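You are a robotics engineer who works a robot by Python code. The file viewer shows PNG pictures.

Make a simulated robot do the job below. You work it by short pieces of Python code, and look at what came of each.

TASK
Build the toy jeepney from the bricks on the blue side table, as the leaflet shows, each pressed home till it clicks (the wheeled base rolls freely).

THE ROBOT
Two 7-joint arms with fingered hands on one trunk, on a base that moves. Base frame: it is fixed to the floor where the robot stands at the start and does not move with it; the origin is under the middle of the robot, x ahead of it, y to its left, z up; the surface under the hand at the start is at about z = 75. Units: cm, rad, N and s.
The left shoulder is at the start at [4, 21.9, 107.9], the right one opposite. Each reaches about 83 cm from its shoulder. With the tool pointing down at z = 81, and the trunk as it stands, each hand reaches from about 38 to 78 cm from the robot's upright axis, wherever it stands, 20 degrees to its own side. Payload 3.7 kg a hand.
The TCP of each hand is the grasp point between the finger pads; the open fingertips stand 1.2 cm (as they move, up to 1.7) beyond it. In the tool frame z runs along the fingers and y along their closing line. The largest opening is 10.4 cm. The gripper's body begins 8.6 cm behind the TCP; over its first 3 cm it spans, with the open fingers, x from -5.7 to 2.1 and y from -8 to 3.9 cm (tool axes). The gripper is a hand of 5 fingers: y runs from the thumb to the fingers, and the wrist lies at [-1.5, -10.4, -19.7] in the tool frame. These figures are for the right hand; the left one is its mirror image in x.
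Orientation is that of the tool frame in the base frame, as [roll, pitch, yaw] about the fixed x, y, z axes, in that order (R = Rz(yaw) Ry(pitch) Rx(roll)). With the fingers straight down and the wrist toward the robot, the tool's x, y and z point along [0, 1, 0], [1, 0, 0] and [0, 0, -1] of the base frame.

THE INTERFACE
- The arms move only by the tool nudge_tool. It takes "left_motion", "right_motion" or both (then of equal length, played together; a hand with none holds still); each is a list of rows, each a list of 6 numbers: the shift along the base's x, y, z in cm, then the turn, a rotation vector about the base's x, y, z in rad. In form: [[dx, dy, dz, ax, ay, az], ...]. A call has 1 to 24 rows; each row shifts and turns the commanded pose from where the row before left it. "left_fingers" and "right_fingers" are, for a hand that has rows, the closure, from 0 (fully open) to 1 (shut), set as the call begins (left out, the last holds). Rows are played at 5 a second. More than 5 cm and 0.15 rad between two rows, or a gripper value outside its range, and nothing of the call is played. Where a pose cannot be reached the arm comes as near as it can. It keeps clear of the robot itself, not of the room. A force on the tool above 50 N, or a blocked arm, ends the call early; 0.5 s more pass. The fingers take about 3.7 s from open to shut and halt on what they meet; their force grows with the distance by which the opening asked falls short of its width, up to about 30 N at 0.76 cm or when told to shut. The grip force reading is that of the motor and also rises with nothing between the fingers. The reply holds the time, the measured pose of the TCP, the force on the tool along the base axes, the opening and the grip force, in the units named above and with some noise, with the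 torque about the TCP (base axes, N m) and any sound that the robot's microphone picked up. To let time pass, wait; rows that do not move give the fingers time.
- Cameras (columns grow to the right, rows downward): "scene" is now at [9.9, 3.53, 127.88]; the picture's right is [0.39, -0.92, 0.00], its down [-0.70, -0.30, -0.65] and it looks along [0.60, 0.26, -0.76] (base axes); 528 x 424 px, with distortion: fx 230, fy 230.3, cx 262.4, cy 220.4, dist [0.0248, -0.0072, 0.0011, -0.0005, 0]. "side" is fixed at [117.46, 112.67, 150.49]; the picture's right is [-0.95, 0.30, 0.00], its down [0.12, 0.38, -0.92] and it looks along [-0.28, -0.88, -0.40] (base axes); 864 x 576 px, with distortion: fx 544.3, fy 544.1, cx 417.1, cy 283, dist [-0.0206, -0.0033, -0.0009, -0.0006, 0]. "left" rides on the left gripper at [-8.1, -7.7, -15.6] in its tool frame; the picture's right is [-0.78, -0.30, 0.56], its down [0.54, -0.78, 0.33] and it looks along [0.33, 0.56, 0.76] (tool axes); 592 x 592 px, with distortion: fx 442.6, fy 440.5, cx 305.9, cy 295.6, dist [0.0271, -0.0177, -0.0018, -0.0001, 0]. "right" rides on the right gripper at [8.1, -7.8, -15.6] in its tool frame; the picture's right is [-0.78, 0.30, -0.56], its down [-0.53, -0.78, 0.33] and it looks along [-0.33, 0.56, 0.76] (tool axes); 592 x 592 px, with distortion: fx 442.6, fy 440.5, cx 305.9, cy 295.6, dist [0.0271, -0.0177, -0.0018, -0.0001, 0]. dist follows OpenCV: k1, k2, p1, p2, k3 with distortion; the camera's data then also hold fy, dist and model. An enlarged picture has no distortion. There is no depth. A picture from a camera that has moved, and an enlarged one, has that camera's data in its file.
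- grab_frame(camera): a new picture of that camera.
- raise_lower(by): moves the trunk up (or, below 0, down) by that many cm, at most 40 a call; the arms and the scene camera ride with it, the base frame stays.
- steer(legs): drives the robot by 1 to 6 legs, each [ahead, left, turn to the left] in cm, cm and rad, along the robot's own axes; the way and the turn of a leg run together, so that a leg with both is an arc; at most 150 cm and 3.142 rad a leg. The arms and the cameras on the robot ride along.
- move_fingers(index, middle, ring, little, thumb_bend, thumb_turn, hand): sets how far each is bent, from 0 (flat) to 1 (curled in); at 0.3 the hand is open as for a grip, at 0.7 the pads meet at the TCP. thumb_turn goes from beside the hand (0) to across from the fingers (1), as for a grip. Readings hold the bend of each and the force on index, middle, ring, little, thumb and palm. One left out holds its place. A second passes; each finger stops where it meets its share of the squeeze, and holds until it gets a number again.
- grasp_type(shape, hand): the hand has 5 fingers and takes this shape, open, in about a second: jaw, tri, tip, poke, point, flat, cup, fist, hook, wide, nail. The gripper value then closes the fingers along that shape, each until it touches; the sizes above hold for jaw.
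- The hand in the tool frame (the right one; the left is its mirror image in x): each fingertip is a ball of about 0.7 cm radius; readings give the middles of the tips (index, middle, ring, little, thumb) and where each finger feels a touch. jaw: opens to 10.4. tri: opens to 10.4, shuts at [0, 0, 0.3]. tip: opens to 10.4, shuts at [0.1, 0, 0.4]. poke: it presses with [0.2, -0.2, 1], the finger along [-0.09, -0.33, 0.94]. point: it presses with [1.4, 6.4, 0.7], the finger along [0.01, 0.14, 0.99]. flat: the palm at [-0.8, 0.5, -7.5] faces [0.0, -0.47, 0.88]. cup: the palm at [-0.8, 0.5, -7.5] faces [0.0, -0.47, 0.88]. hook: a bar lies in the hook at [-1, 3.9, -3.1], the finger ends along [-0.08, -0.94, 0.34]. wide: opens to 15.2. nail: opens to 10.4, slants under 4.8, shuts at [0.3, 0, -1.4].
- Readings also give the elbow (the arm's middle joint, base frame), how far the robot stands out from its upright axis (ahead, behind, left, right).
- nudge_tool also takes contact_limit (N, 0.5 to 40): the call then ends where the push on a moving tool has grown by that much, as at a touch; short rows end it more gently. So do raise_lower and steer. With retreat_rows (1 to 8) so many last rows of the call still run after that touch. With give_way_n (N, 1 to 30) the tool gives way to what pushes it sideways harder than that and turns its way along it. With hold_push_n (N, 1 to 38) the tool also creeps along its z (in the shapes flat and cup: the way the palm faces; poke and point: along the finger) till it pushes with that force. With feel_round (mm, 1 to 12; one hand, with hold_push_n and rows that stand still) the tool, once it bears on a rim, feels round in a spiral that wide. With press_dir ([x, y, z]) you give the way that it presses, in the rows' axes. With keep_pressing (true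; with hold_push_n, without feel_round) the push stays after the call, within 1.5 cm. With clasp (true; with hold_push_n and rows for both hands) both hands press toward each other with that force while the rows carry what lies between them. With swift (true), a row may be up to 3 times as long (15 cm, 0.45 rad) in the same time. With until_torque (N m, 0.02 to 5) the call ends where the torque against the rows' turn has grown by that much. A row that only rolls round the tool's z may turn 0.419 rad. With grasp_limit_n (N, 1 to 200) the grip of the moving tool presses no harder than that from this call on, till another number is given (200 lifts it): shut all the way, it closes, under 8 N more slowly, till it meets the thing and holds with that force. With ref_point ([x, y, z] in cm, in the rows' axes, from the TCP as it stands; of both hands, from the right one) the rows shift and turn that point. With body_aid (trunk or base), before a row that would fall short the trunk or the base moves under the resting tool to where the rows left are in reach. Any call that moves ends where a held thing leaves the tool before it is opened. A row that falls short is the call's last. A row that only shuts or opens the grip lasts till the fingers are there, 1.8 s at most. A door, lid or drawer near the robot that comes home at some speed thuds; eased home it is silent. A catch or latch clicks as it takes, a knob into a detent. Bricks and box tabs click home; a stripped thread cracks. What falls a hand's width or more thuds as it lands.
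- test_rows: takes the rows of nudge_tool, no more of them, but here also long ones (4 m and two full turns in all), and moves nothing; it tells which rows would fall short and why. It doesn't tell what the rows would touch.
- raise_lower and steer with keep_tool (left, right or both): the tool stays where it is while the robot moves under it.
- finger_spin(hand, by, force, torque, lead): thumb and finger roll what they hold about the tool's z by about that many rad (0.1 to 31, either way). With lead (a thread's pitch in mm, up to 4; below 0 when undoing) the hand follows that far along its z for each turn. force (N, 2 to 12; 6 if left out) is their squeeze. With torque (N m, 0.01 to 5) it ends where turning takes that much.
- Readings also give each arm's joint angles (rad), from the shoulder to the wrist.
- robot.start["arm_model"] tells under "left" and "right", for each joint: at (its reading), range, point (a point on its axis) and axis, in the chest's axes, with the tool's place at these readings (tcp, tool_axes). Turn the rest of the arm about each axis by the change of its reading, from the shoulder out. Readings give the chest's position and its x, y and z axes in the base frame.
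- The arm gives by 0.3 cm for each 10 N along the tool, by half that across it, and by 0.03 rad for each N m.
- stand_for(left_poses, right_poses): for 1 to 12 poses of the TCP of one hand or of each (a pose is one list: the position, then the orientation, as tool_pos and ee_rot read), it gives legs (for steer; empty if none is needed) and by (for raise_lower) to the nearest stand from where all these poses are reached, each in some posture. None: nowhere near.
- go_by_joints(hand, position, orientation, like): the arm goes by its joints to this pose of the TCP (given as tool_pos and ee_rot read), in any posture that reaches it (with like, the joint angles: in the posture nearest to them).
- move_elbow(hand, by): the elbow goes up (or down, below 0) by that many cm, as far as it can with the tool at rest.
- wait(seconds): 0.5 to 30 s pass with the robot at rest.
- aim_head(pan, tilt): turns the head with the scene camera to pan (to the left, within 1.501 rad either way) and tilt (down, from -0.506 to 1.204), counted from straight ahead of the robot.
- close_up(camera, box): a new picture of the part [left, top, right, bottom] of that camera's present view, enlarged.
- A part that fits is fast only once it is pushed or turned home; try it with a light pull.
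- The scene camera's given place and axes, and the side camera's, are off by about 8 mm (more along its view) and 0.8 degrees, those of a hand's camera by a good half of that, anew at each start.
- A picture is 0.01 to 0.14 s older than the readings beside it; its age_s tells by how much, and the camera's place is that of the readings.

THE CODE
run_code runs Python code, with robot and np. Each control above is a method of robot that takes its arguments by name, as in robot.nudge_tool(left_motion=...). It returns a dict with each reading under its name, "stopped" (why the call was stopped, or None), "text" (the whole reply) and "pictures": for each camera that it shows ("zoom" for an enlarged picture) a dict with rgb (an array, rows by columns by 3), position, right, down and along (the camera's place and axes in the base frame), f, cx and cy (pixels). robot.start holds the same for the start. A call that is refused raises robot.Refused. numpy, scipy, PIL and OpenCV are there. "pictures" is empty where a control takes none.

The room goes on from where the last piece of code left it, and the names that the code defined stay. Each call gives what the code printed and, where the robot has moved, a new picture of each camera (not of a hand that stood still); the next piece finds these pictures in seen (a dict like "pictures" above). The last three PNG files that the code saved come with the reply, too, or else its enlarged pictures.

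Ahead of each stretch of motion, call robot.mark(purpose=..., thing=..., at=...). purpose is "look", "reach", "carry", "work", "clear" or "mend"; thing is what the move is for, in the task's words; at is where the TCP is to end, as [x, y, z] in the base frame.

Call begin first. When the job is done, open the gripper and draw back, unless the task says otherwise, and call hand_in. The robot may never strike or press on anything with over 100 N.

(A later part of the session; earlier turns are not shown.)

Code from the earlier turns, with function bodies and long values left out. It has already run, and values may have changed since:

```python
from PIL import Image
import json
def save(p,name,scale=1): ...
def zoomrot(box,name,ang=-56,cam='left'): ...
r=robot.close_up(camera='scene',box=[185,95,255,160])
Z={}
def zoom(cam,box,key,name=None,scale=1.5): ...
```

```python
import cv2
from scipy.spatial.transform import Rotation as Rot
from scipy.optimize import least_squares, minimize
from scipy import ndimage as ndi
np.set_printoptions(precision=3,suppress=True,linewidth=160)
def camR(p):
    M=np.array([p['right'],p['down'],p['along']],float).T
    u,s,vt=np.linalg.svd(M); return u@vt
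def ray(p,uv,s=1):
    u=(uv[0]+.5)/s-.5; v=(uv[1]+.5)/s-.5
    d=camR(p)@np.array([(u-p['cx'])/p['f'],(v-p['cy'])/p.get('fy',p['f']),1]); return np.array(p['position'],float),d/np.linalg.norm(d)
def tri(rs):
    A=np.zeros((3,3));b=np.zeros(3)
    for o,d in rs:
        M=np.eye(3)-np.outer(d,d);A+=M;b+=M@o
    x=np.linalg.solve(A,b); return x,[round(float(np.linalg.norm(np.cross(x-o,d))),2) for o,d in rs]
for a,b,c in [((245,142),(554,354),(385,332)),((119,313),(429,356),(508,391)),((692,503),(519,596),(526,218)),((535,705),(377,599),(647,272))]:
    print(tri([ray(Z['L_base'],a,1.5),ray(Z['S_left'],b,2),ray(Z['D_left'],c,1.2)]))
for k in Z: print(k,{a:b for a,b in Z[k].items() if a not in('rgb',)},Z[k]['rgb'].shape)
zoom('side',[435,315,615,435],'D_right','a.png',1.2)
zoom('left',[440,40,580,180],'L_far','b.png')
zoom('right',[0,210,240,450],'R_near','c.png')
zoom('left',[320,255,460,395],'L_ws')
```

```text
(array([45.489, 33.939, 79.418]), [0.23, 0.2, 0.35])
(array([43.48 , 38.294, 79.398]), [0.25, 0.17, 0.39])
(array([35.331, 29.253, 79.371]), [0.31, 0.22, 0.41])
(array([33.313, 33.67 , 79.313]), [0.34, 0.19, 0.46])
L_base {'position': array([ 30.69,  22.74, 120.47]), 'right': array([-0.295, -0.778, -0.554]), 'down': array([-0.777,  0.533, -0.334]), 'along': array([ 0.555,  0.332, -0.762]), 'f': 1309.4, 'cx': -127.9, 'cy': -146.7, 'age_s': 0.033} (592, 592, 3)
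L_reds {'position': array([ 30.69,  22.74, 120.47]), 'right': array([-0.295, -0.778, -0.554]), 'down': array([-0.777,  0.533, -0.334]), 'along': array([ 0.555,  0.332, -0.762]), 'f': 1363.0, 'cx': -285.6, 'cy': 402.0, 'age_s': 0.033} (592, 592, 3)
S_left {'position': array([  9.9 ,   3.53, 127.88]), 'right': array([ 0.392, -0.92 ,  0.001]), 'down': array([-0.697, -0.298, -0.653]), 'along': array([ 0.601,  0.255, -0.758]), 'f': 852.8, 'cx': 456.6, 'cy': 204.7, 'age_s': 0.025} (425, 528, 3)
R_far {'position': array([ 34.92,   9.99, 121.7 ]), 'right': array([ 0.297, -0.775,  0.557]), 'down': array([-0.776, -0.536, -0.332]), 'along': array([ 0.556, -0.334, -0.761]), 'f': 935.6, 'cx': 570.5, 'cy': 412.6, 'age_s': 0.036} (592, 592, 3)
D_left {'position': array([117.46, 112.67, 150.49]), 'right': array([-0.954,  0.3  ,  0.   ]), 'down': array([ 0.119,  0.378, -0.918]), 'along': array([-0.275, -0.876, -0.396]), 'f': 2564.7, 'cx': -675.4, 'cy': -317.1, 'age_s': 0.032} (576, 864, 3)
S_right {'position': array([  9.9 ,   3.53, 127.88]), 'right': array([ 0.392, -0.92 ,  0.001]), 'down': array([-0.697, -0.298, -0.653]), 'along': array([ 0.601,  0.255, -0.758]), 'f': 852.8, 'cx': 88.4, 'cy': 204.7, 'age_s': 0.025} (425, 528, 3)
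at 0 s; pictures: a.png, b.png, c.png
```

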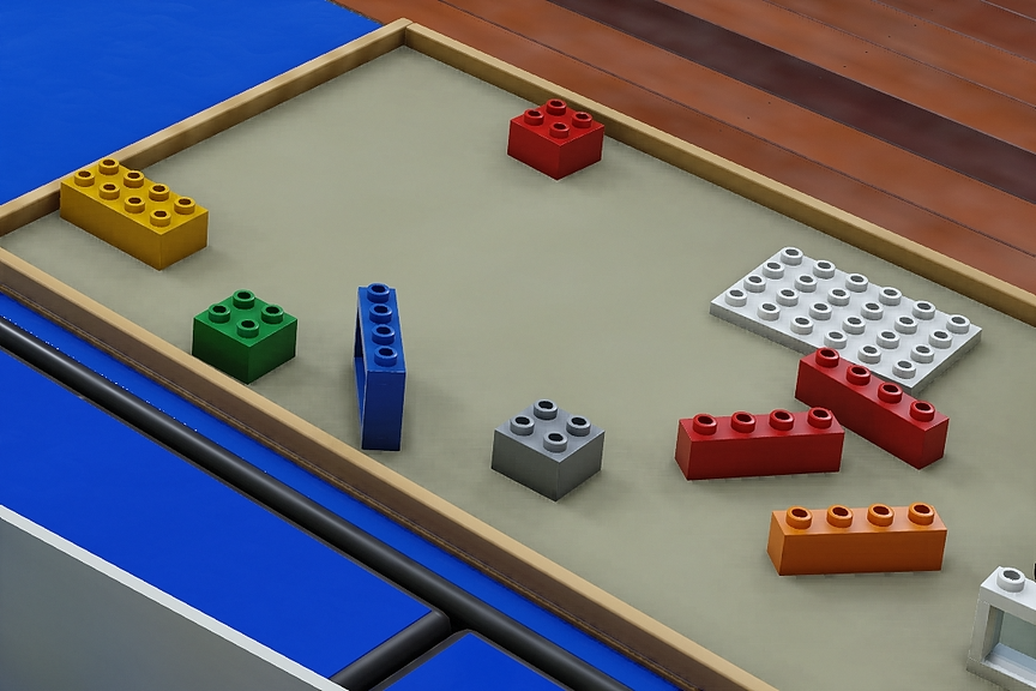

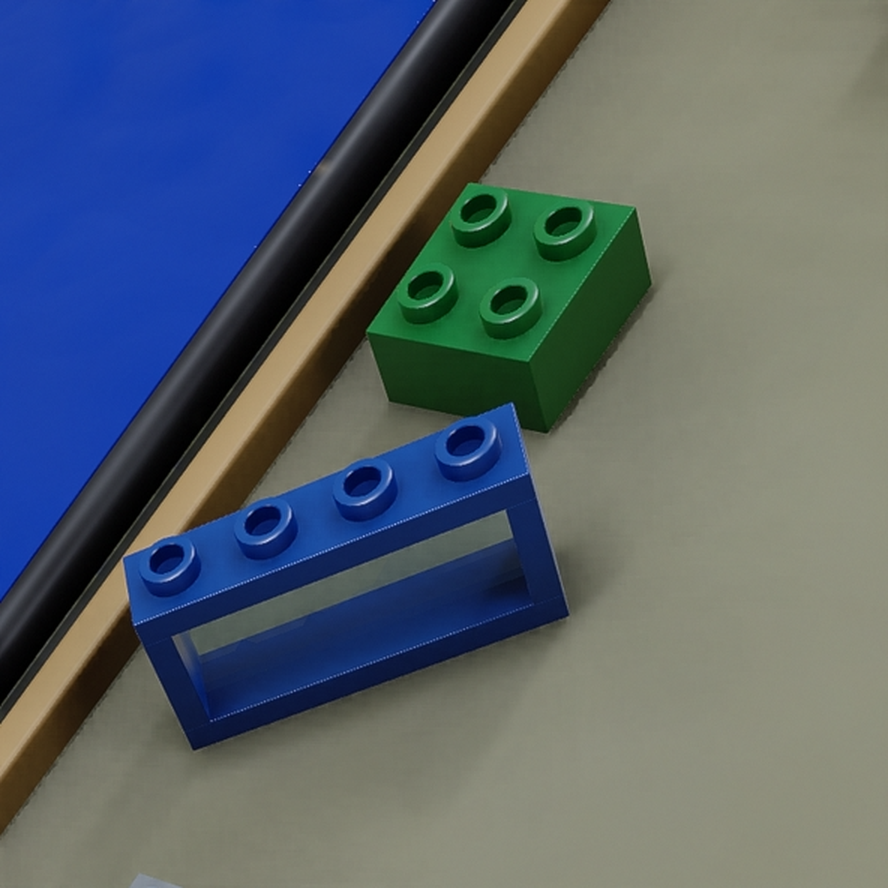

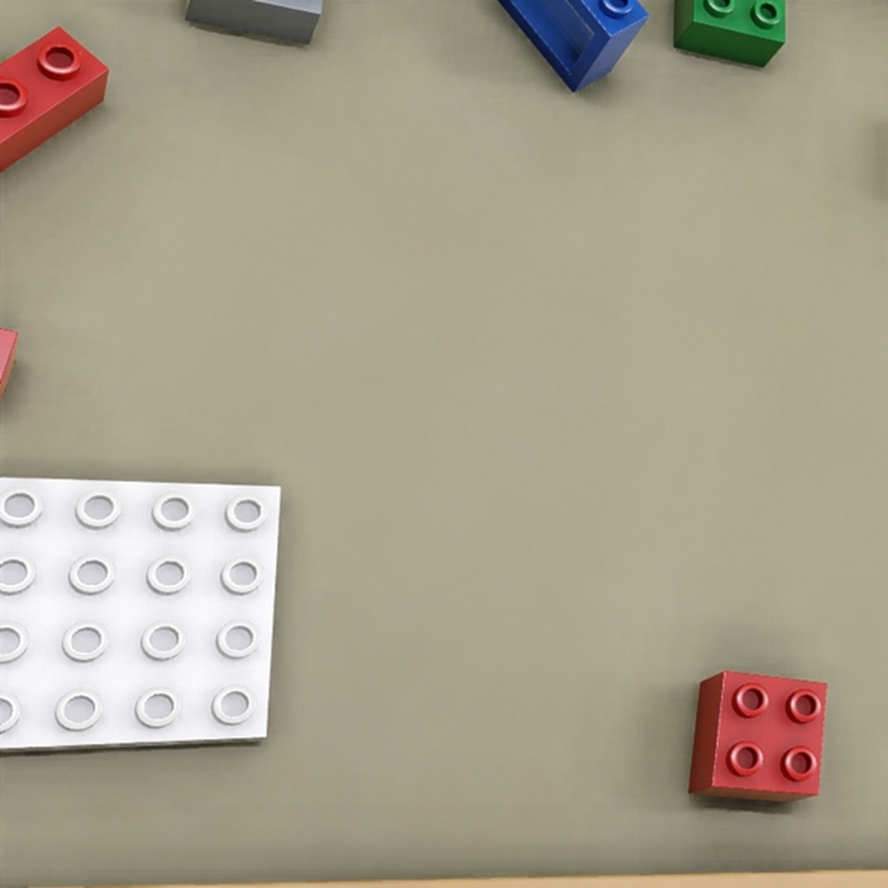

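```python
P=1.6
# nx along the part's own x, ny along its y, body height
DIM={'base':[8,4,0.96],'grey':[2,2,1.92],'yellow':[4,2,1.92],'redA':[4,1,1.92],'redB':[4,1,1.92],'orange':[4,1,1.92],
     'blueL':[4,1,3.84],'blueR':[4,1,3.84],'ws':[4,1,3.84],'roof':[6,4,0.64],'green':[2,2,1.92],'spare':[2,2,1.92]}
CAMOF={'L':'left','R':'right','S':'scene','D':'side'}
for k in Z: Z[k]['cam']=CAMOF[k[0]]
SC={'L_base':1.5,'L_reds':1.5,'S_left':2,'R_far':1.5,'D_left':1.2,'S_right':2,'D_right':1.2,'L_far':1.5,'R_near':1.5}
# (picture, part, i, j, pixel): square parts and base: i far, j left. long crosswise parts: i to the left, j toward the robot
M=[]
def add(k,n,l):
    for (i,j),uv in l.items(): M.append((k,n,i,j,(np.array(uv)+.5)/SC[k]-.5))
add('L_base','base',{(7,0):(245,142),(7,3):(119,313),(0,0):(692,503),(0,3):(535,705)})
add('S_left','base',{(7,0):(554,354),(7,3):(429,356),(0,0):(519,596),(0,3):(377,599)})
add('D_left','base',{(7,0):(385,332),(7,3):(508,391),(0,0):(526,218),(0,3):(647,272)})
add('L_reds','grey',{(1,0):(288,91),(0,0):(347,111),(1,1):(250,147),(0,1):(307,168)})
add('R_far','grey',{(1,1):(90,271),(1,0):(146,285),(0,1):(85,315),(0,0):(143,328)})
add('S_right','grey',{(1,1):(287,218),(1,0):(324,217),(0,1):(291,245),(0,0):(329,243)})
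add('D_right','grey',{(0,0):(545,405),(1,0):(521,421),(0,1):(579,421),(1,1):(555,438)})
add('L_far','green',{(1,0):(479,210),(0,0):(563,223),(1,1):(426,286),(0,1):(510,301)})
add('R_far','green',{(1,1):(508,310),(1,0):(549,320),(0,1):(508,347),(0,0):(549,357)})
add('S_right','green',{(1,1):(596,167),(1,0):(633,166),(0,1):(604,192),(0,0):(641,191)})
add('D_right','green',{(0,0):(243,295),(1,0):(218,310),(0,1):(272,310),(1,1):(248,325)})
add('R_near','spare',{(1,1):(751,699),(1,0):(805,705),(0,1):(745,758),(0,0):(800,763)})
add('S_right','spare',{(1,1):(774,626),(1,0):(820,627),(0,1):(782,666),(0,0):(829,667)})
add('D_right','spare',{(0,0):(556,103),(1,0):(533,115),(0,1):(582,116),(1,1):(559,127)})
add('R_far','yellow',{(3,0):(713,450),(0,0):(814,475),(3,1):(714,486),(0,1):(816,510)})
add('S_right','yellow',{(0,0):(928,222),(0,1):(941,249)})
add('D_right','yellow',{(0,1):(108,163),(0,0):(84,175),(3,1):(184,202),(3,0):(160,214)})
add('L_reds','redA',{(0,0):(681,538),(3,0):(510,718)})
add('S_left','redA',{(0,0):(947,467),(3,0):(818,459)})
add('D_right','redA',{(0,0):(826,354),(3,0):(922,407)})
add('L_reds','redB',{(3,0):(361,353),(0,0):(434,537)})
add('S_left','redB',{(3,0):(953,313),(0,0):(884,386)})
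add('D_right','redB',{(3,0):(703,420),(0,0):(820,413)})
add('R_near','redB',{(3,0):(59,59)})
add('L_reds','orange',{(3,0):(110,522),(0,0):(158,710)})
add('S_left','orange',{(3,0):(803,270),(0,0):(726,338)})
add('D_right','orange',{(3,0):(798,513),(0,0):(921,509)})
add('S_left','blueL',{(3,0):(266,350),(0,0):(159,430)})
add('D_left','blueL',{(3,0):(675,452),(0,0):(809,449)})
add('L_far','blueR',{(3,0):(167,560),(0,0):(467,442)})
add('R_far','blueR',{(3,0):(328,233),(0,0):(420,347)})
add('S_right','blueR',{(3,0):(441,140),(0,0):(534,194)})
add('D_right','blueR',{(3,0):(385,353),(0,0):(377,289)})
add('S_left','ws',{(3,0):(466,249),(0,0):(588,240)})
add('D_left','ws',{(3,0):(419,426),(0,0):(290,369)})
add('L_base','ws',{(3,0):(9,81),(2,0):(46,22)})
add('S_right','roof',{(5,0):(167,565),(0,0):(383,549),(5,3):(180,679),(0,3):(407,660)})
add('D_right','roof',{(0,0):(735,295),(0,3):(791,253),(5,3):(958,321),(5,0):(904,366)})
add('R_near','roof',{(0,0):(245,512),(0,3):(233,705),(2,0):(97,509),(2,3):(78,710)})
add('L_reds','roof',{(5,0):(809,717),(4,0):(855,647)})
CAL={c:np.zeros(6) for c in ['left','right','scene','side']}
def campose(p,cal=None):
    c=(cal or CAL)[p['cam']]; R=p.get('_R')
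    if R is None: R=p['_R']=camR(p)
    return np.array(p['position'])+R@c[:3], R@Rot.from_rotvec(c[3:]).as_matrix()
def proj(p,X,cal=None):
    o,R=campose(p,cal); q=(np.atleast_2d(X)-o)@R
    x=q[:,0]/q[:,2]; y=q[:,1]/q[:,2]
    if 'dist' in p:
        k1,k2,p1,p2,k3=p['dist']; r2=x*x+y*y; g=1+k1*r2+k2*r2*r2+k3*r2**3
        x,y=x*g+2*p1*x*y+p2*(r2+2*x*x), y*g+p1*(r2+2*y*y)+2*p2*x*y
    return np.c_[x*p['f']+p['cx'], y*p.get('fy',p['f'])+p['cy']]
def Rz(a): return Rot.from_rotvec([0,0,a]).as_matrix()
names=list(DIM); cams=list(CAL)
yaw0={'base':25,'grey':25,'yellow':115,'redA':110,'redB':-10,'orange':-15,'blueL':-15,'blueR':60,'ws':115,'roof':118,'green':25,'spare':25}
x0=[]
for n in names:
    pts=[]
    for k,nn,i,j,uv in M:
        if nn==n:
            o,d=ray(Z[k],uv); pts.append(o+d*(78-o[2])/d[2])
    x0+=list(np.mean(pts,0))+[np.radians(yaw0[n])]
x0=np.r_[x0,np.zeros(24)]
SIG={'left':[.25,.25,.3,.005,.005,.005],'right':[.25,.25,.3,.005,.005,.005],'scene':[.45,.45,.7,.009,.009,.009],'side':[.45,.45,.7,.009,.009,.009]}
def res(x):
    cal={c:x[4*len(names)+6*i:][:6] for i,c in enumerate(cams)}; out=[]
    for k,n,i,j,uv in M:
        q=x[4*names.index(n):][:4]; nx,ny,h=DIM[n]
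        X=q[:3]+Rz(q[3])@np.array([(i-(nx-1)/2)*P,(j-(ny-1)/2)*P,0])
        out+=list((proj(Z[k],X,cal)[0]-uv)/0.7)
    for c in cams: out+=list(cal[c]/SIG[c])
    return np.array(out)
s=least_squares(res,x0); rr=res(s.x); print(np.sqrt(np.mean(rr[:-24]**2))*.7, np.abs(rr[:-24]).max()*.7)
cov=np.linalg.inv(s.jac.T@s.jac); sd=np.sqrt(np.diag(cov))
TOP={}
for i,n in enumerate(names): q=s.x[4*i:4*i+4]; TOP[n]=q.copy(); print(n,q[:3],round(np.degrees(q[3]),1),sd[4*i:4*i+3])
for i,c in enumerate(cams): CAL[c]=s.x[48+6*i:][:6].copy(); print(c,CAL[c])
```

```text
2.4292941219743485 15.931554984142537
base [39.485 33.893 79.423] 25.3 [0.19  0.19  0.189]
grey [61.129 19.922 78.261] 27.5 [0.192 0.203 0.196]
yellow [70.402 -2.052 78.406] 115.3 [0.207 0.217 0.213]
redA [46.857 20.917 78.192] 109.3 [0.191 0.194 0.194]
redB [52.714 22.007 78.213] -10.5 [0.191 0.197 0.194]
orange [52.49  28.666 78.154] -13.2 [0.19  0.197 0.192]
blueL [38.614 44.106 79.916] -14.7 [0.197 0.193 0.191]
blueR [65.875 13.874 80.2  ] 68.8 [0.194 0.206 0.199]
ws [50.24  37.129 79.865] 115.7 [0.191 0.196 0.19 ]
roof [43.558 14.048 76.994] 119.2 [0.193 0.195 0.197]
green [69.663  8.836 78.38 ] 27.3 [0.199 0.213 0.205]
spare [48.547 -2.718 78.446] 21.0 [0.203 0.201 0.209]
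left [-0.143 -0.115 -0.543 -0.01  -0.007 -0.01 ]
right [ 0.035  0.32  -0.337  0.024 -0.011  0.01 ]
scene [-1.011 -0.068  1.28   0.006  0.009 -0.017]
side [-1.545  1.153  1.169  0.004  0.009 -0.011]
at 0 s; pictures: none, as the robot has not moved
```

```python
for m,e in zip(M,rr[:-24].reshape(-1,2)*.7):
    if np.linalg.norm(e)>2.5: print(m[:4],e)
```

```text
('L_base', 'base', 7, 0) [ 4.024 -3.167]
('L_base', 'base', 7, 3) [ 2.519 -4.425]
('L_base', 'base', 0, 3) [-0.488 -4.465]
('S_left', 'base', 7, 3) [-3.209  0.043]
('S_left', 'base', 0, 0) [-2.273  1.683]
('S_left', 'base', 0, 3) [-3.586  1.268]
('D_left', 'base', 7, 0) [5.615 0.273]
('D_left', 'base', 7, 3) [6.147 0.336]
('D_right', 'grey', 1, 0) [2.285 1.214]
('D_right', 'redB', 3, 0) [3.222 1.361]
('L_reds', 'orange', 3, 0) [ 1.546 -2.808]
('L_reds', 'orange', 0, 0) [ 0.824 -4.27 ]
('D_right', 'orange', 3, 0) [4.355 2.194]
('D_right', 'orange', 0, 0) [3.425 1.808]
('S_left', 'ws', 3, 0) [ 9.295 -1.12 ]
('S_left', 'ws', 0, 0) [9.119 2.617]
('D_left', 'ws', 3, 0) [-14.305  -2.036]
('D_left', 'ws', 0, 0) [-9.825 -5.307]
('L_base', 'ws', 3, 0) [-7.139 12.072]
('L_base', 'ws', 2, 0) [-5.723 15.932]
at 0 s; pictures: none, as the robot has not moved
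```

```python
M=[m for m in M if not(m[0]=='L_base' and m[1]=='ws')]
add('L_base','ws',{(2,0):(9,81),(1,0):(46,22)})
s=least_squares(res,x0); rr=res(s.x); print(np.sqrt(np.mean(rr[:-24]**2))*.7, np.abs(rr[:-24]).max()*.7)
cov=np.linalg.inv(s.jac.T@s.jac); sd=np.sqrt(np.diag(cov))
for i,n in enumerate(names): q=s.x[4*i:4*i+4]; TOP[n]=q.copy(); print(n,q[:3],round(np.degrees(q[3]),1),sd[4*i:4*i+3])
for i,c in enumerate(cams): CAL[c]=s.x[48+6*i:][:6].copy(); print(c,CAL[c])
for m,e in zip(M,rr[:-24].reshape(-1,2)*.7):
    if np.linalg.norm(e)>1.2: print(m[:4],e)
```

```text
0.35600010230823537 1.1062861864173499
base [39.528 33.509 79.037] 24.8 [0.191 0.191 0.189]
grey [60.885 19.183 77.813] 27.0 [0.193 0.204 0.196]
yellow [70.194 -3.004 77.833] 115.1 [0.209 0.217 0.214]
redA [46.729 20.396 77.734] 108.6 [0.192 0.195 0.193]
redB [52.548 21.396 77.775] -11.6 [0.192 0.198 0.193]
orange [52.348 28.076 77.772] -14.1 [0.191 0.197 0.192]
blueL [38.576 43.924 79.676] -14.9 [0.197 0.194 0.191]
blueR [65.574 13.071 79.732] 68.5 [0.195 0.206 0.199]
ws [49.856 37.354 79.731] 119.9 [0.191 0.195 0.189]
roof [43.407 13.512 76.421] 118.6 [0.195 0.196 0.197]
green [69.358  7.945 77.83 ] 26.6 [0.2   0.213 0.205]
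spare [48.361 -3.557 77.757] 20.7 [0.205 0.203 0.21 ]
left [ 0.181 -0.065 -0.076 -0.002  0.004  0.001]
right [ 0.007 -0.205 -0.211 -0.001 -0.004  0.004]
scene [-0.263 -0.207  0.622 -0.004  0.004 -0.006]
side [ 0.26   0.246  1.135 -0.002 -0.004 -0.001]
('D_left', 'base', 0, 3) [-0.843 -1.106]
at 0 s; pictures: none, as the robot has not moved
```

```python
G={'hs':0.42,'ro':0.48,'ri':0.28,'gap':0.02}
def model_pts(n,g=None,step=0.25):
    g=g or G; nx,ny,h=DIM[n]; a=nx*P/2-g['gap']/2; b=ny*P/2-g['gap']/2
    X=[];T=[];N1=[];N2=[];K=[]
    def seg(p0,p1,n1,n2,m,kind):
        p0=np.array(p0,float);p1=np.array(p1,float)
        for t in (np.arange(m)+.5)/m*0.9+0.05:
            X.append(p0+t*(p1-p0));T.append((p1-p0)/np.linalg.norm(p1-p0));N1.append(n1);N2.append(n2);K.append(kind)
    for s_ in(-1,1):
        seg([-a,s_*b,0],[a,s_*b,0],[0,0,1],[0,s_,0],int(nx*P/step),0); seg([s_*a,-b,0],[s_*a,b,0],[0,0,1],[s_,0,0],int(ny*P/step),0)
        if n!='base':
            seg([-a,s_*b,-h],[a,s_*b,-h],[0,0,-1],[0,s_,0],int(nx*P/step),1); seg([s_*a,-b,-h],[s_*a,b,-h],[0,0,-1],[s_,0,0],int(ny*P/step),1)
        for t_ in(-1,1): seg([s_*a,t_*b,0],[s_*a,t_*b,-h],[s_,0,0],[0,t_,0],max(2,int(h/step)),2)
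    for i in range(nx):
        for j in range(ny):
            c=np.array([(i-(nx-1)/2)*P,(j-(ny-1)/2)*P,0])
            for th in np.arange(12)*np.pi/6+0.1:
                e=np.array([np.cos(th),np.sin(th),0]);t=np.array([-e[1],e[0],0])
                X.append(c+e*g['ro']+[0,0,g['hs']]);T.append(t);N1.append(-e);N2.append(-e);K.append(3)
                X.append(c+e*g['ri']+[0,0,g['hs']]);T.append(t);N1.append([0,0,1]);N2.append([0,0,1]);K.append(4)
                X.append(c+e*g['ro']);T.append(t);N1.append(e);N2.append(e);K.append(5)
    return [np.array(v,float) for v in(X,T,N1,N2,K)]
MP={n:model_pts(n) for n in DIM}
POSE={n:(Rz(TOP[n][3]),TOP[n][:3]-[0,0,G['hs']]) for n in DIM}   # middle of the body's top face
def hit_box(o,X,R,t,lo,hi):
    a=(o-t)@R; d=(X-o)@R; d=np.where(np.abs(d)<1e-9,1e-9,d)
    t0=(lo-a)/d;t1=(hi-a)/d; tn=np.minimum(t0,t1).max(1);tf=np.maximum(t0,t1).min(1)
    return (tn<tf)&(tn<0.999)&(tf>0)
def visible(p,n,pose,others=None,cal=None):
    X,T,N1,N2,K=MP[n];R,t=pose;o,_=campose(p,cal);W=X@R.T+t;v=o-W;v/=np.linalg.norm(v,axis=1)[:,None];vl=v@R
    ok=((N1*vl).sum(1)>0.06)|((N2*vl).sum(1)>0.06)
    nx,ny,h=DIM[n]
    for f in(0.5,1.0):   # hidden by its own studs
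        q=X[:,:2]+vl[:,:2]/np.maximum(vl[:,2:3],.05)*G['hs']*f
        ij=np.clip(np.round(q/P+[(nx-1)/2,(ny-1)/2]),0,[nx-1,ny-1]);c=(ij-[(nx-1)/2,(ny-1)/2])*P
        ok&=~((K==0)&(np.linalg.norm(q-c,axis=1)<G['ro']+.12))
    for m,(R2,t2) in (others or POSE).items():
        if m==n: continue
        a,b,hh=DIM[m]; ok&=~hit_box(o,W,R2,t2,np.array([-a*P/2+.03,-b*P/2+.03,-hh+.03]),np.array([a*P/2-.03,b*P/2-.03,-.03]))
    uv=proj(p,W,cal);H,Wd=p['rgb'].shape[:2]
    ok&=(uv[:,0]>8)&(uv[:,0]<Wd-9)&(uv[:,1]>8)&(uv[:,1]<H-9)
    if 'mask' in p:
        ii=np.clip(np.round(uv).astype(int),0,[Wd-1,H-1]); ok&=~p['mask'][ii[:,1],ii[:,0]]
    return ok
def find_edges(p,n,pose,rng_cm,others=None,cal=None,thr=2.5):
    if '_s' not in p: p['_s']=cv2.GaussianBlur(np.sqrt(np.asarray(p['rgb'],np.float32)+4)*16,(0,0),0.9)
    X,T,N1,N2,K=MP[n];R,t=pose;idx=np.where(visible(p,n,pose,others,cal))[0]
    if len(idx)==0: return None
    W=X[idx]@R.T+t;uv=proj(p,W,cal);tt=proj(p,W+0.01*T[idx]@R.T,cal)-uv;tt/=np.linalg.norm(tt,axis=1)[:,None];nn=np.c_[-tt[:,1],tt[:,0]]
    o,Rc=campose(p,cal);ppc=p['f']/((t-o)@Rc[:,2]);rng=max(1.6,rng_cm*ppc)
    ss=np.arange(-rng-1,rng+1.01,0.25);pts=(uv[:,None,:]+ss[None,:,None]*nn[:,None,:]).astype(np.float32)
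    prof=cv2.remap(p['_s'],pts[...,0],pts[...,1],cv2.INTER_CUBIC)
    g=np.linalg.norm(prof[:,4:]-prof[:,:-4],axis=2);sm=ss[2:-2]
    pk=np.zeros_like(g,bool);pk[:,1:-1]=(g[:,1:-1]>=g[:,:-2])&(g[:,1:-1]>=g[:,2:])
    sc=g*pk*np.exp(-0.5*(sm/rng)**2);b=sc.argmax(1);ar=np.arange(len(b));good=sc[ar,b]>thr
    return dict(p=p,n=n,idx=idx[good],uv=(uv+sm[b][:,None]*nn)[good],nn=nn[good],ppc=ppc,w=np.clip(g[ar,b][good]/10,.3,1))
def eres(e,pose,cal=None,X=None):
    X=MP[e['n']][0] if X is None else X
    return ((proj(e['p'],X[e['idx']]@pose[0].T+pose[1],cal)-e['uv'])*e['nn']).sum(1)
def overlay(p,poses,name,scale=1.5,others=None):
    im=cv2.resize(np.asarray(p['rgb'],np.uint8),None,fx=scale,fy=scale,interpolation=cv2.INTER_CUBIC)
    if 'mask' in p:
        m=cv2.resize(p['mask'].astype(np.uint8),im.shape[1::-1]); cs,_=cv2.findContours(m,cv2.RETR_LIST,cv2.CHAIN_APPROX_NONE); cv2.drawContours(im,cs,-1,(0,255,255),1)
    for n,pose in poses.items():
        ok=visible(p,n,pose,others)
        if not ok.any(): continue
        for u in proj(p,MP[n][0][ok]@pose[0].T+pose[1]):
            cv2.circle(im,tuple(int(v) for v in np.round(((u+.5)*scale-.5)*16)),14,(255,0,255),-1,cv2.LINE_AA,4)
    if name: Image.fromarray(im).save(name)
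    return im
def rob(r,c=0.7): return np.sign(r)*np.sqrt(c*c*np.log1p((r/c)**2))
for it,rg in enumerate([.12,.08,.06]):
    E=[e for k in Z for n in DIM for e in [find_edges(Z[k],n,POSE[n],rg)] if e and len(e['idx'])>10]
    gk=list(G); dX={n:[(model_pts(n,{**G,k:G[k]+.01})[0]-MP[n][0])/.01 for k in gk] for n in DIM}
    xx=np.r_[np.concatenate([np.r_[POSE[n][1],np.arctan2(POSE[n][0][1,0],POSE[n][0][0,0])] for n in names]),np.concatenate([CAL[c] for c in cams]),np.zeros(4)]
    def res2(x):
        cal={c:x[48+6*i:][:6] for i,c in enumerate(cams)}
        po={n:(Rz(x[4*i+3]),x[4*i:4*i+3]) for i,n in enumerate(names)}
        XX={n:MP[n][0]+sum(d*v for d,v in zip(dX[n],x[72:])) for n in names}
        fl=np.array([po[n][1][2]-DIM[n][2] for n in names[1:]])
        return np.concatenate([rob(eres(e,po[e['n']],cal,XX[e['n']]))*e['w']/2 for e in E]+[cal[c]/SIG[c] for c in cams]+[(fl-fl.mean())/.005])
    s=least_squares(res2,xx,max_nfev=12,x_scale='jac'); x=s.x
    for i,n in enumerate(names): POSE[n]=(Rz(x[4*i+3]),x[4*i:4*i+3].copy())
    for i,c in enumerate(cams): CAL[c]=x[48+6*i:][:6].copy()
    for k,v in zip(gk,x[72:]): G[k]+=v
    MP={n:model_pts(n) for n in DIM}
    print(G,np.median(np.abs(np.concatenate([eres(e,POSE[e['n']]) for e in E]))))
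def yawof(R): return np.degrees(np.arctan2(R[1,0],R[0,0]))
for n in names: print(n,POSE[n][1],round(yawof(POSE[n][0]),2),round(POSE[n][1][2]-DIM[n][2],2))
print(CAL)
overlay(Z['L_reds'],POSE,'a.png');overlay(Z['D_left'],POSE,'b.png',1.2)
# top view
def topview(p,z,x0=25,x1=85,y0=-15,y1=60,k=14):
    yy,xx=np.meshgrid(np.arange(y1,y0,-1/k),np.arange(x1,x0,-1/k))
    uv=proj(p,np.c_[xx.ravel(),yy.ravel(),np.full(xx.size,z)]).astype(np.float32).reshape(*xx.shape,2)
    return cv2.remap(np.asarray(p['rgb'],np.uint8),uv[...,0],uv[...,1],cv2.INTER_LINEAR)
def cray(p,uv,s=1):
    o,R=campose(p);u=(uv[0]+.5)/s-.5;v=(uv[1]+.5)/s-.5;d=R@np.array([(u-p['cx'])/p['f'],(v-p['cy'])/p.get('fy',p['f']),1]);return o,d/np.linalg.norm(d)
def onz(p,uv,z,s=1): o,d=cray(p,uv,s); return o+d*(z-o[2])/d[2]
print('rim top outer near-left',tri([cray(Z['S_left'],(24,804),2),cray(Z['D_left'],(994,391),1.2)]))
print('rim top outer far-right',tri([cray(Z['S_right'],(920,144),2),cray(Z['R_far'],(833,366),1.5)]))
```

```text
{'hs': np.float64(0.4179286860821636), 'ro': np.float64(0.46099471146809184), 'ri': np.float64(0.2840867255113634), 'gap': np.float64(0.0542420907209694)} 0.2608346817099667
{'hs': np.float64(0.41811498930509056), 'ro': np.float64(0.4659086014823348), 'ri': np.float64(0.28765247643795383), 'gap': np.float64(0.054187453925807164)} 0.2295261817658432
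{'hs': np.float64(0.418345764238474), 'ro': np.float64(0.4666510480378342), 'ri': np.float64(0.287482904932617), 'gap': np.float64(0.05513376004821228)} 0.19252703188498177
base [39.444 33.442 78.584] 24.82 77.62
grey [60.868 19.072 77.303] 26.78 75.38
yellow [70.244 -3.194 77.303] 115.05 75.38
redA [46.661 20.3   77.304] 108.45 75.38
redB [52.513 21.312 77.303] -11.45 75.38
orange [52.309 27.992 77.303] -13.99 75.38
blueL [38.477 43.876 79.224] -14.48 75.38
blueR [65.562 12.97  79.223] 68.43 75.38
ws [49.77  37.294 79.222] 120.03 75.38
roof [43.358 13.39  76.022] 118.66 75.38
green [69.379  7.821 77.302] 26.39 75.38
spare [48.341 -3.729 77.303] 20.71 75.38
{'left': array([ 0.257,  0.055, -0.087, -0.001,  0.005, -0.   ]), 'right': array([ 0.06 , -0.262, -0.258, -0.004, -0.003,  0.001]), 'scene': array([-0.174, -0.286,  0.491, -0.007,  0.004, -0.007]), 'side': array([ 0.089,  0.365,  0.925, -0.001, -0.004, -0.004])}
rim top outer near-left (array([23.187, 40.675, 76.467]), [0.02, 0.02])
rim top outer far-right (array([79.059, -4.211, 76.245]), [0.02, 0.02])
at 0 s; pictures: a.png, b.png
```

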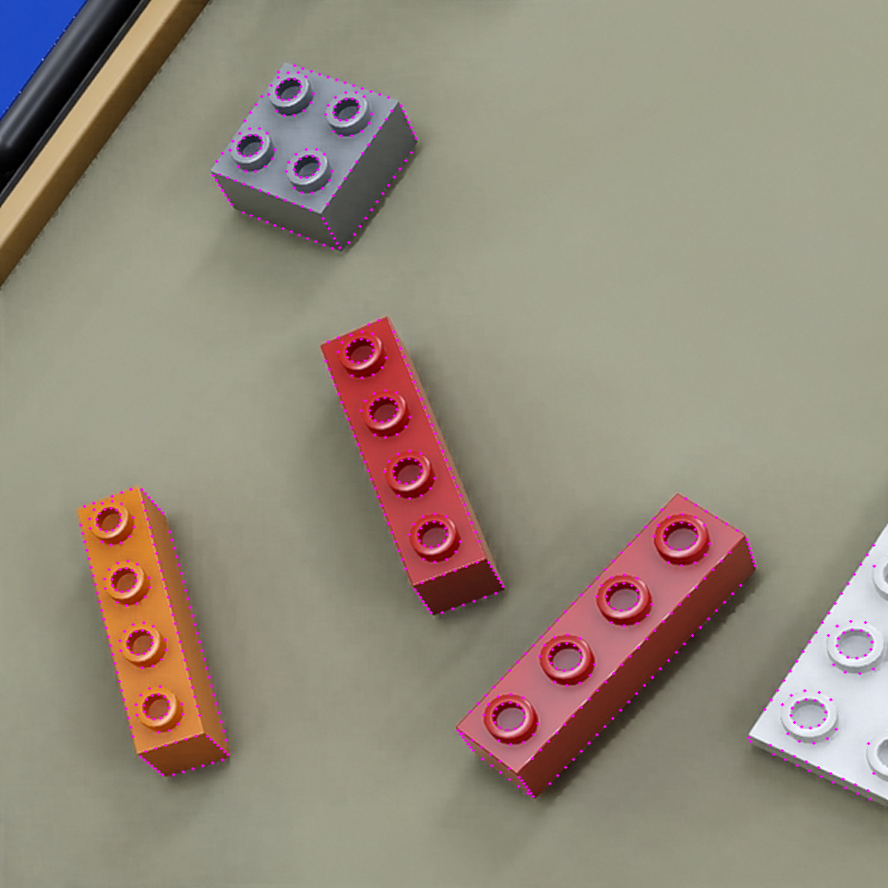

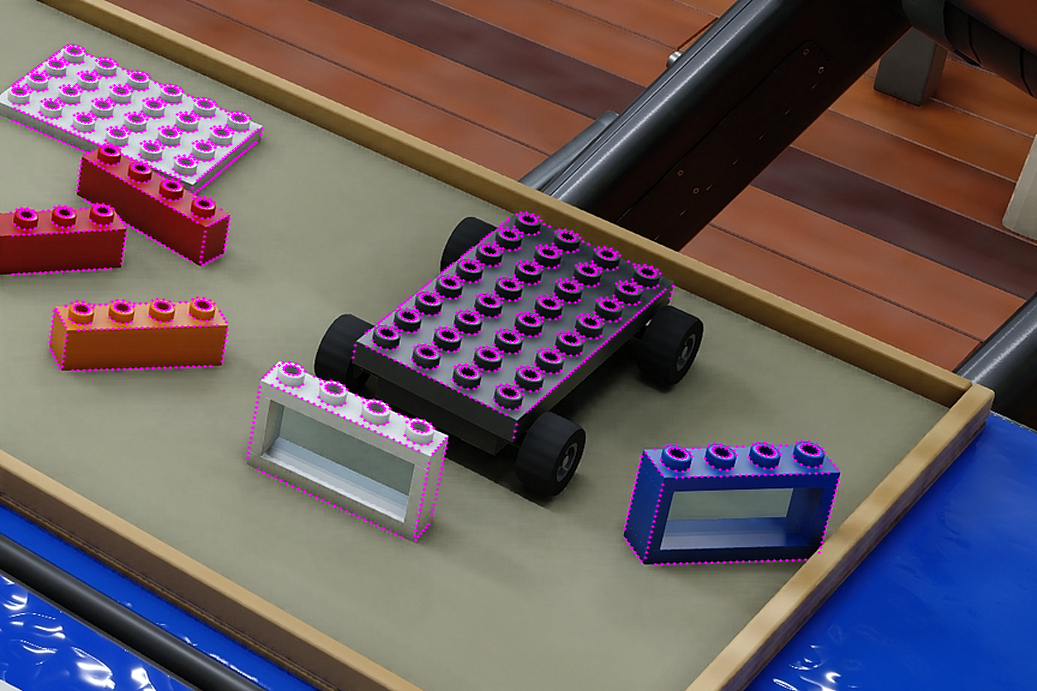

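```python
POSE0={n:(R.copy(),t.copy()) for n,(R,t) in POSE.items()}
k=14
im=np.maximum(topview(Z['S_left'],76.4,20,85,-20,60),0); im2=topview(Z['S_right'],76.4,20,85,-20,60)
m=im.sum(2)==0; im[m]=im2[m]
def tv(X): X=np.atleast_2d(X); return np.c_[(60-X[:,1])*k,(85-X[:,0])*k]
for n,(R,t) in POSE.items():
    a,b=DIM[n][0]*.8,DIM[n][1]*.8
    cv2.polylines(im,[np.round(tv(np.array([[a,b,0],[a,-b,0],[-a,-b,0],[-a,b,0]])@R.T+t)).astype(np.int32)],True,(255,0,255),1,cv2.LINE_AA)
Image.fromarray(im).save('a.png')
R0=np.array([[0,1,0],[1,0,0],[0,0,-1]],float).T
def toolR(psi): return Rz(np.radians(psi))@R0
def eul(R): return Rot.from_matrix(R).as_euler('xyz').tolist()
st=robot.start
def tp(h,r=None): r=r or st; return np.array(r[h+'_tool_pos'],float),Rot.from_euler('xyz',r[h+'_ee_rot']).as_matrix()
def testpath(h,wps):
    p,R=tp(h); psi=yawof(R)-90; psi=(psi+180)%360-180; rows=[]
    for w in wps:
        rows.append(list(np.array(w[:3])-p)+[0,0,np.radians(w[3]-psi)]); p=np.array(w[:3],float); psi=w[3]
    r=robot.test_rows(**{h+'_motion':[[float(v) for v in x] for x in rows]}); print(h,wps,'\n  ',r['text'])
    return r
r=testpath('right',[[70.2,-3.2,84,25],[70.2,-3.2,77.5,25],[70.2,-3.2,86,25],[40.9,34.1,86,25],[40.9,34.1,80.5,25]]); print(r.keys())
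testpath('left',[[70.2,-3.2,84,25],[70.2,-3.2,77.5,25],[70.2,-3.2,86,25],[40.9,34.1,86,25],[40.9,34.1,80.5,25]])
testpath('left',[[60.9,19,84,-63],[60.9,19,77.5,-63],[60.9,19,86,-63],[43.8,35.5,86,-65],[43.8,35.5,80.5,-65],[35,31.4,80.5,-65]])
testpath('right',[[60.9,19,84,117],[60.9,19,77.5,117],[60.9,19,86,117],[43.8,35.5,86,115],[43.8,35.5,80.5,115],[35,31.4,80.5,115]])
testpath('left',[[52.5,21.3,84,-101],[52.5,21.3,77.5,-101],[52.3,28,77.5,-104],[38.5,43.9,79,-104],[38.5,43.9,79,75],[52.3,28,77.5,76]])
testpath('left',[[65.5,13,84,-22],[65.5,13,79,-22],[69.4,7.8,77.5,-63],[69.4,7.8,77.5,26],[43.4,13.4,77,28],[46.7,20.3,77.5,18]])
```

```text
right [[70.2, -3.2, 84, 25], [70.2, -3.2, 77.5, 25], [70.2, -3.2, 86, 25], [40.9, 34.1, 86, 25], [40.9, 34.1, 80.5, 25]] 
   right hand would fall short: row 4, 5 (row 4: joint 2 at its end (1 is at the shoulder); short by 8.4 cm and 0.0 rad; no clear posture reaches the last pose from here; it does with the base 7.1 cm ahead and 7.1 to the left; it does with the tool turned by [0.471, 0.227, 0.0] rad about the base axes; with body_aid the robot looks for a place from which the rows are in reach)
right fingertips at the last pose, as now bent (base frame): [[45.8, 37.0, 80.2], [46.6, 35.5, 80.1], [47.3, 33.9, 80.5], [47.8, 32.5, 82.4], [35.5, 31.5, 80.3]]
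dict_keys(['stopped', 'text', 'right hand would fall short', 'right fingertips at the last pose, as now bent (base frame)', 'pictures'])
left [[70.2, -3.2, 84, 25], [70.2, -3.2, 77.5, 25], [70.2, -3.2, 86, 25], [40.9, 34.1, 86, 25], [40.9, 34.1, 80.5, 25]] 
   left hand would fall short: row 1, 2, 3, 4 (row 1: joint 1, 2 at its end (1 is at the shoulder); short by 25.0 cm and 0.209 rad; another posture of the arm reaches the last pose; with body_aid the robot looks for a place from which the rows are in reach)
left fingertips at the last pose, as now bent (base frame): [[46.4, 36.0, 80.4], [45.8, 37.5, 80.3], [45.2, 39.1, 80.7], [44.3, 40.4, 82.6], [35.6, 31.6, 80.5]]
left [[60.9, 19, 84, -63], [60.9, 19, 77.5, -63], [60.9, 19, 86, -63], [43.8, 35.5, 86, -65], [43.8, 35.5, 80.5, -65], [35, 31.4, 80.5, -65]] 
   left hand would fall short: row 1, 2, 3 (row 1: joint 1, 2 at its end (1 is at the shoulder); short by 2.5 cm and 0.087 rad; another posture of the arm reaches the last pose; with body_aid the robot looks for a place from which the rows are in reach)
left fingertips at the last pose, as now bent (base frame): [[36.9, 25.8, 80.4], [38.5, 26.5, 80.3], [40.1, 27.1, 80.7], [41.3, 28.0, 82.6], [32.5, 36.7, 80.5]]
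right [[60.9, 19, 84, 117], [60.9, 19, 77.5, 117], [60.9, 19, 86, 117], [43.8, 35.5, 86, 115], [43.8, 35.5, 80.5, 115], [35, 31.4, 80.5, 115]] 
   right hand would fall short: row 1, 2, 3, 4, 5, 6 (row 1: joint 7 at its end (1 is at the shoulder); short by 16.0 cm and 0.977 rad; no clear posture reaches the last pose from here; it does with the base 7.1 cm ahead and 7.1 to the left; it does with the tool turned by [0.244, 0.105, 0.0] rad about the base axes; with body_aid the robot looks for a place from which the rows are in reach)
right fingertips at the last pose, as now bent (base frame): [[31.9, 36.3, 80.2], [33.4, 37.1, 80.1], [34.9, 37.8, 80.5], [36.4, 38.2, 82.4], [37.4, 25.9, 80.3]]
left [[52.5, 21.3, 84, -101], [52.5, 21.3, 77.5, -101], [52.3, 28, 77.5, -104], [38.5, 43.9, 79, -104], [38.5, 43.9, 79, 75], [52.3, 28, 77.5, 76]] 
   left hand would fall short: row 1, 2, 3, 4 (row 1: joint 1, 5 at its end (1 is at the shoulder); short by 1.3 cm and 0.087 rad; another posture of the arm reaches the last pose; with body_aid the robot looks for a place from which the rows are in reach)
left fingertips at the last pose, as now bent (base frame): [[54.3, 33.4, 77.4], [52.7, 33.9, 77.3], [51.0, 34.5, 77.7], [49.5, 34.5, 79.6], [50.9, 22.2, 77.5]]
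left [[65.5, 13, 84, -22], [65.5, 13, 79, -22], [69.4, 7.8, 77.5, -63], [69.4, 7.8, 77.5, 26], [43.4, 13.4, 77, 28], [46.7, 20.3, 77.5, 18]] 
   left hand would fall short: row 1, 2, 3, 4, 5, 6 (row 1: joint 1, 2 at its end (1 is at the shoulder); short by 6.9 cm and 0.07 rad; another posture of the arm reaches the last pose; with body_aid the robot looks for a place from which the rows are in reach)
left fingertips at the last pose, as now bent (base frame): [[52.4, 21.5, 77.4], [52.0, 23.1, 77.3], [51.6, 24.8, 77.7], [50.8, 26.1, 79.6], [41.1, 18.4, 77.5]]
at 0 s; pictures: scene, side, a.png
```

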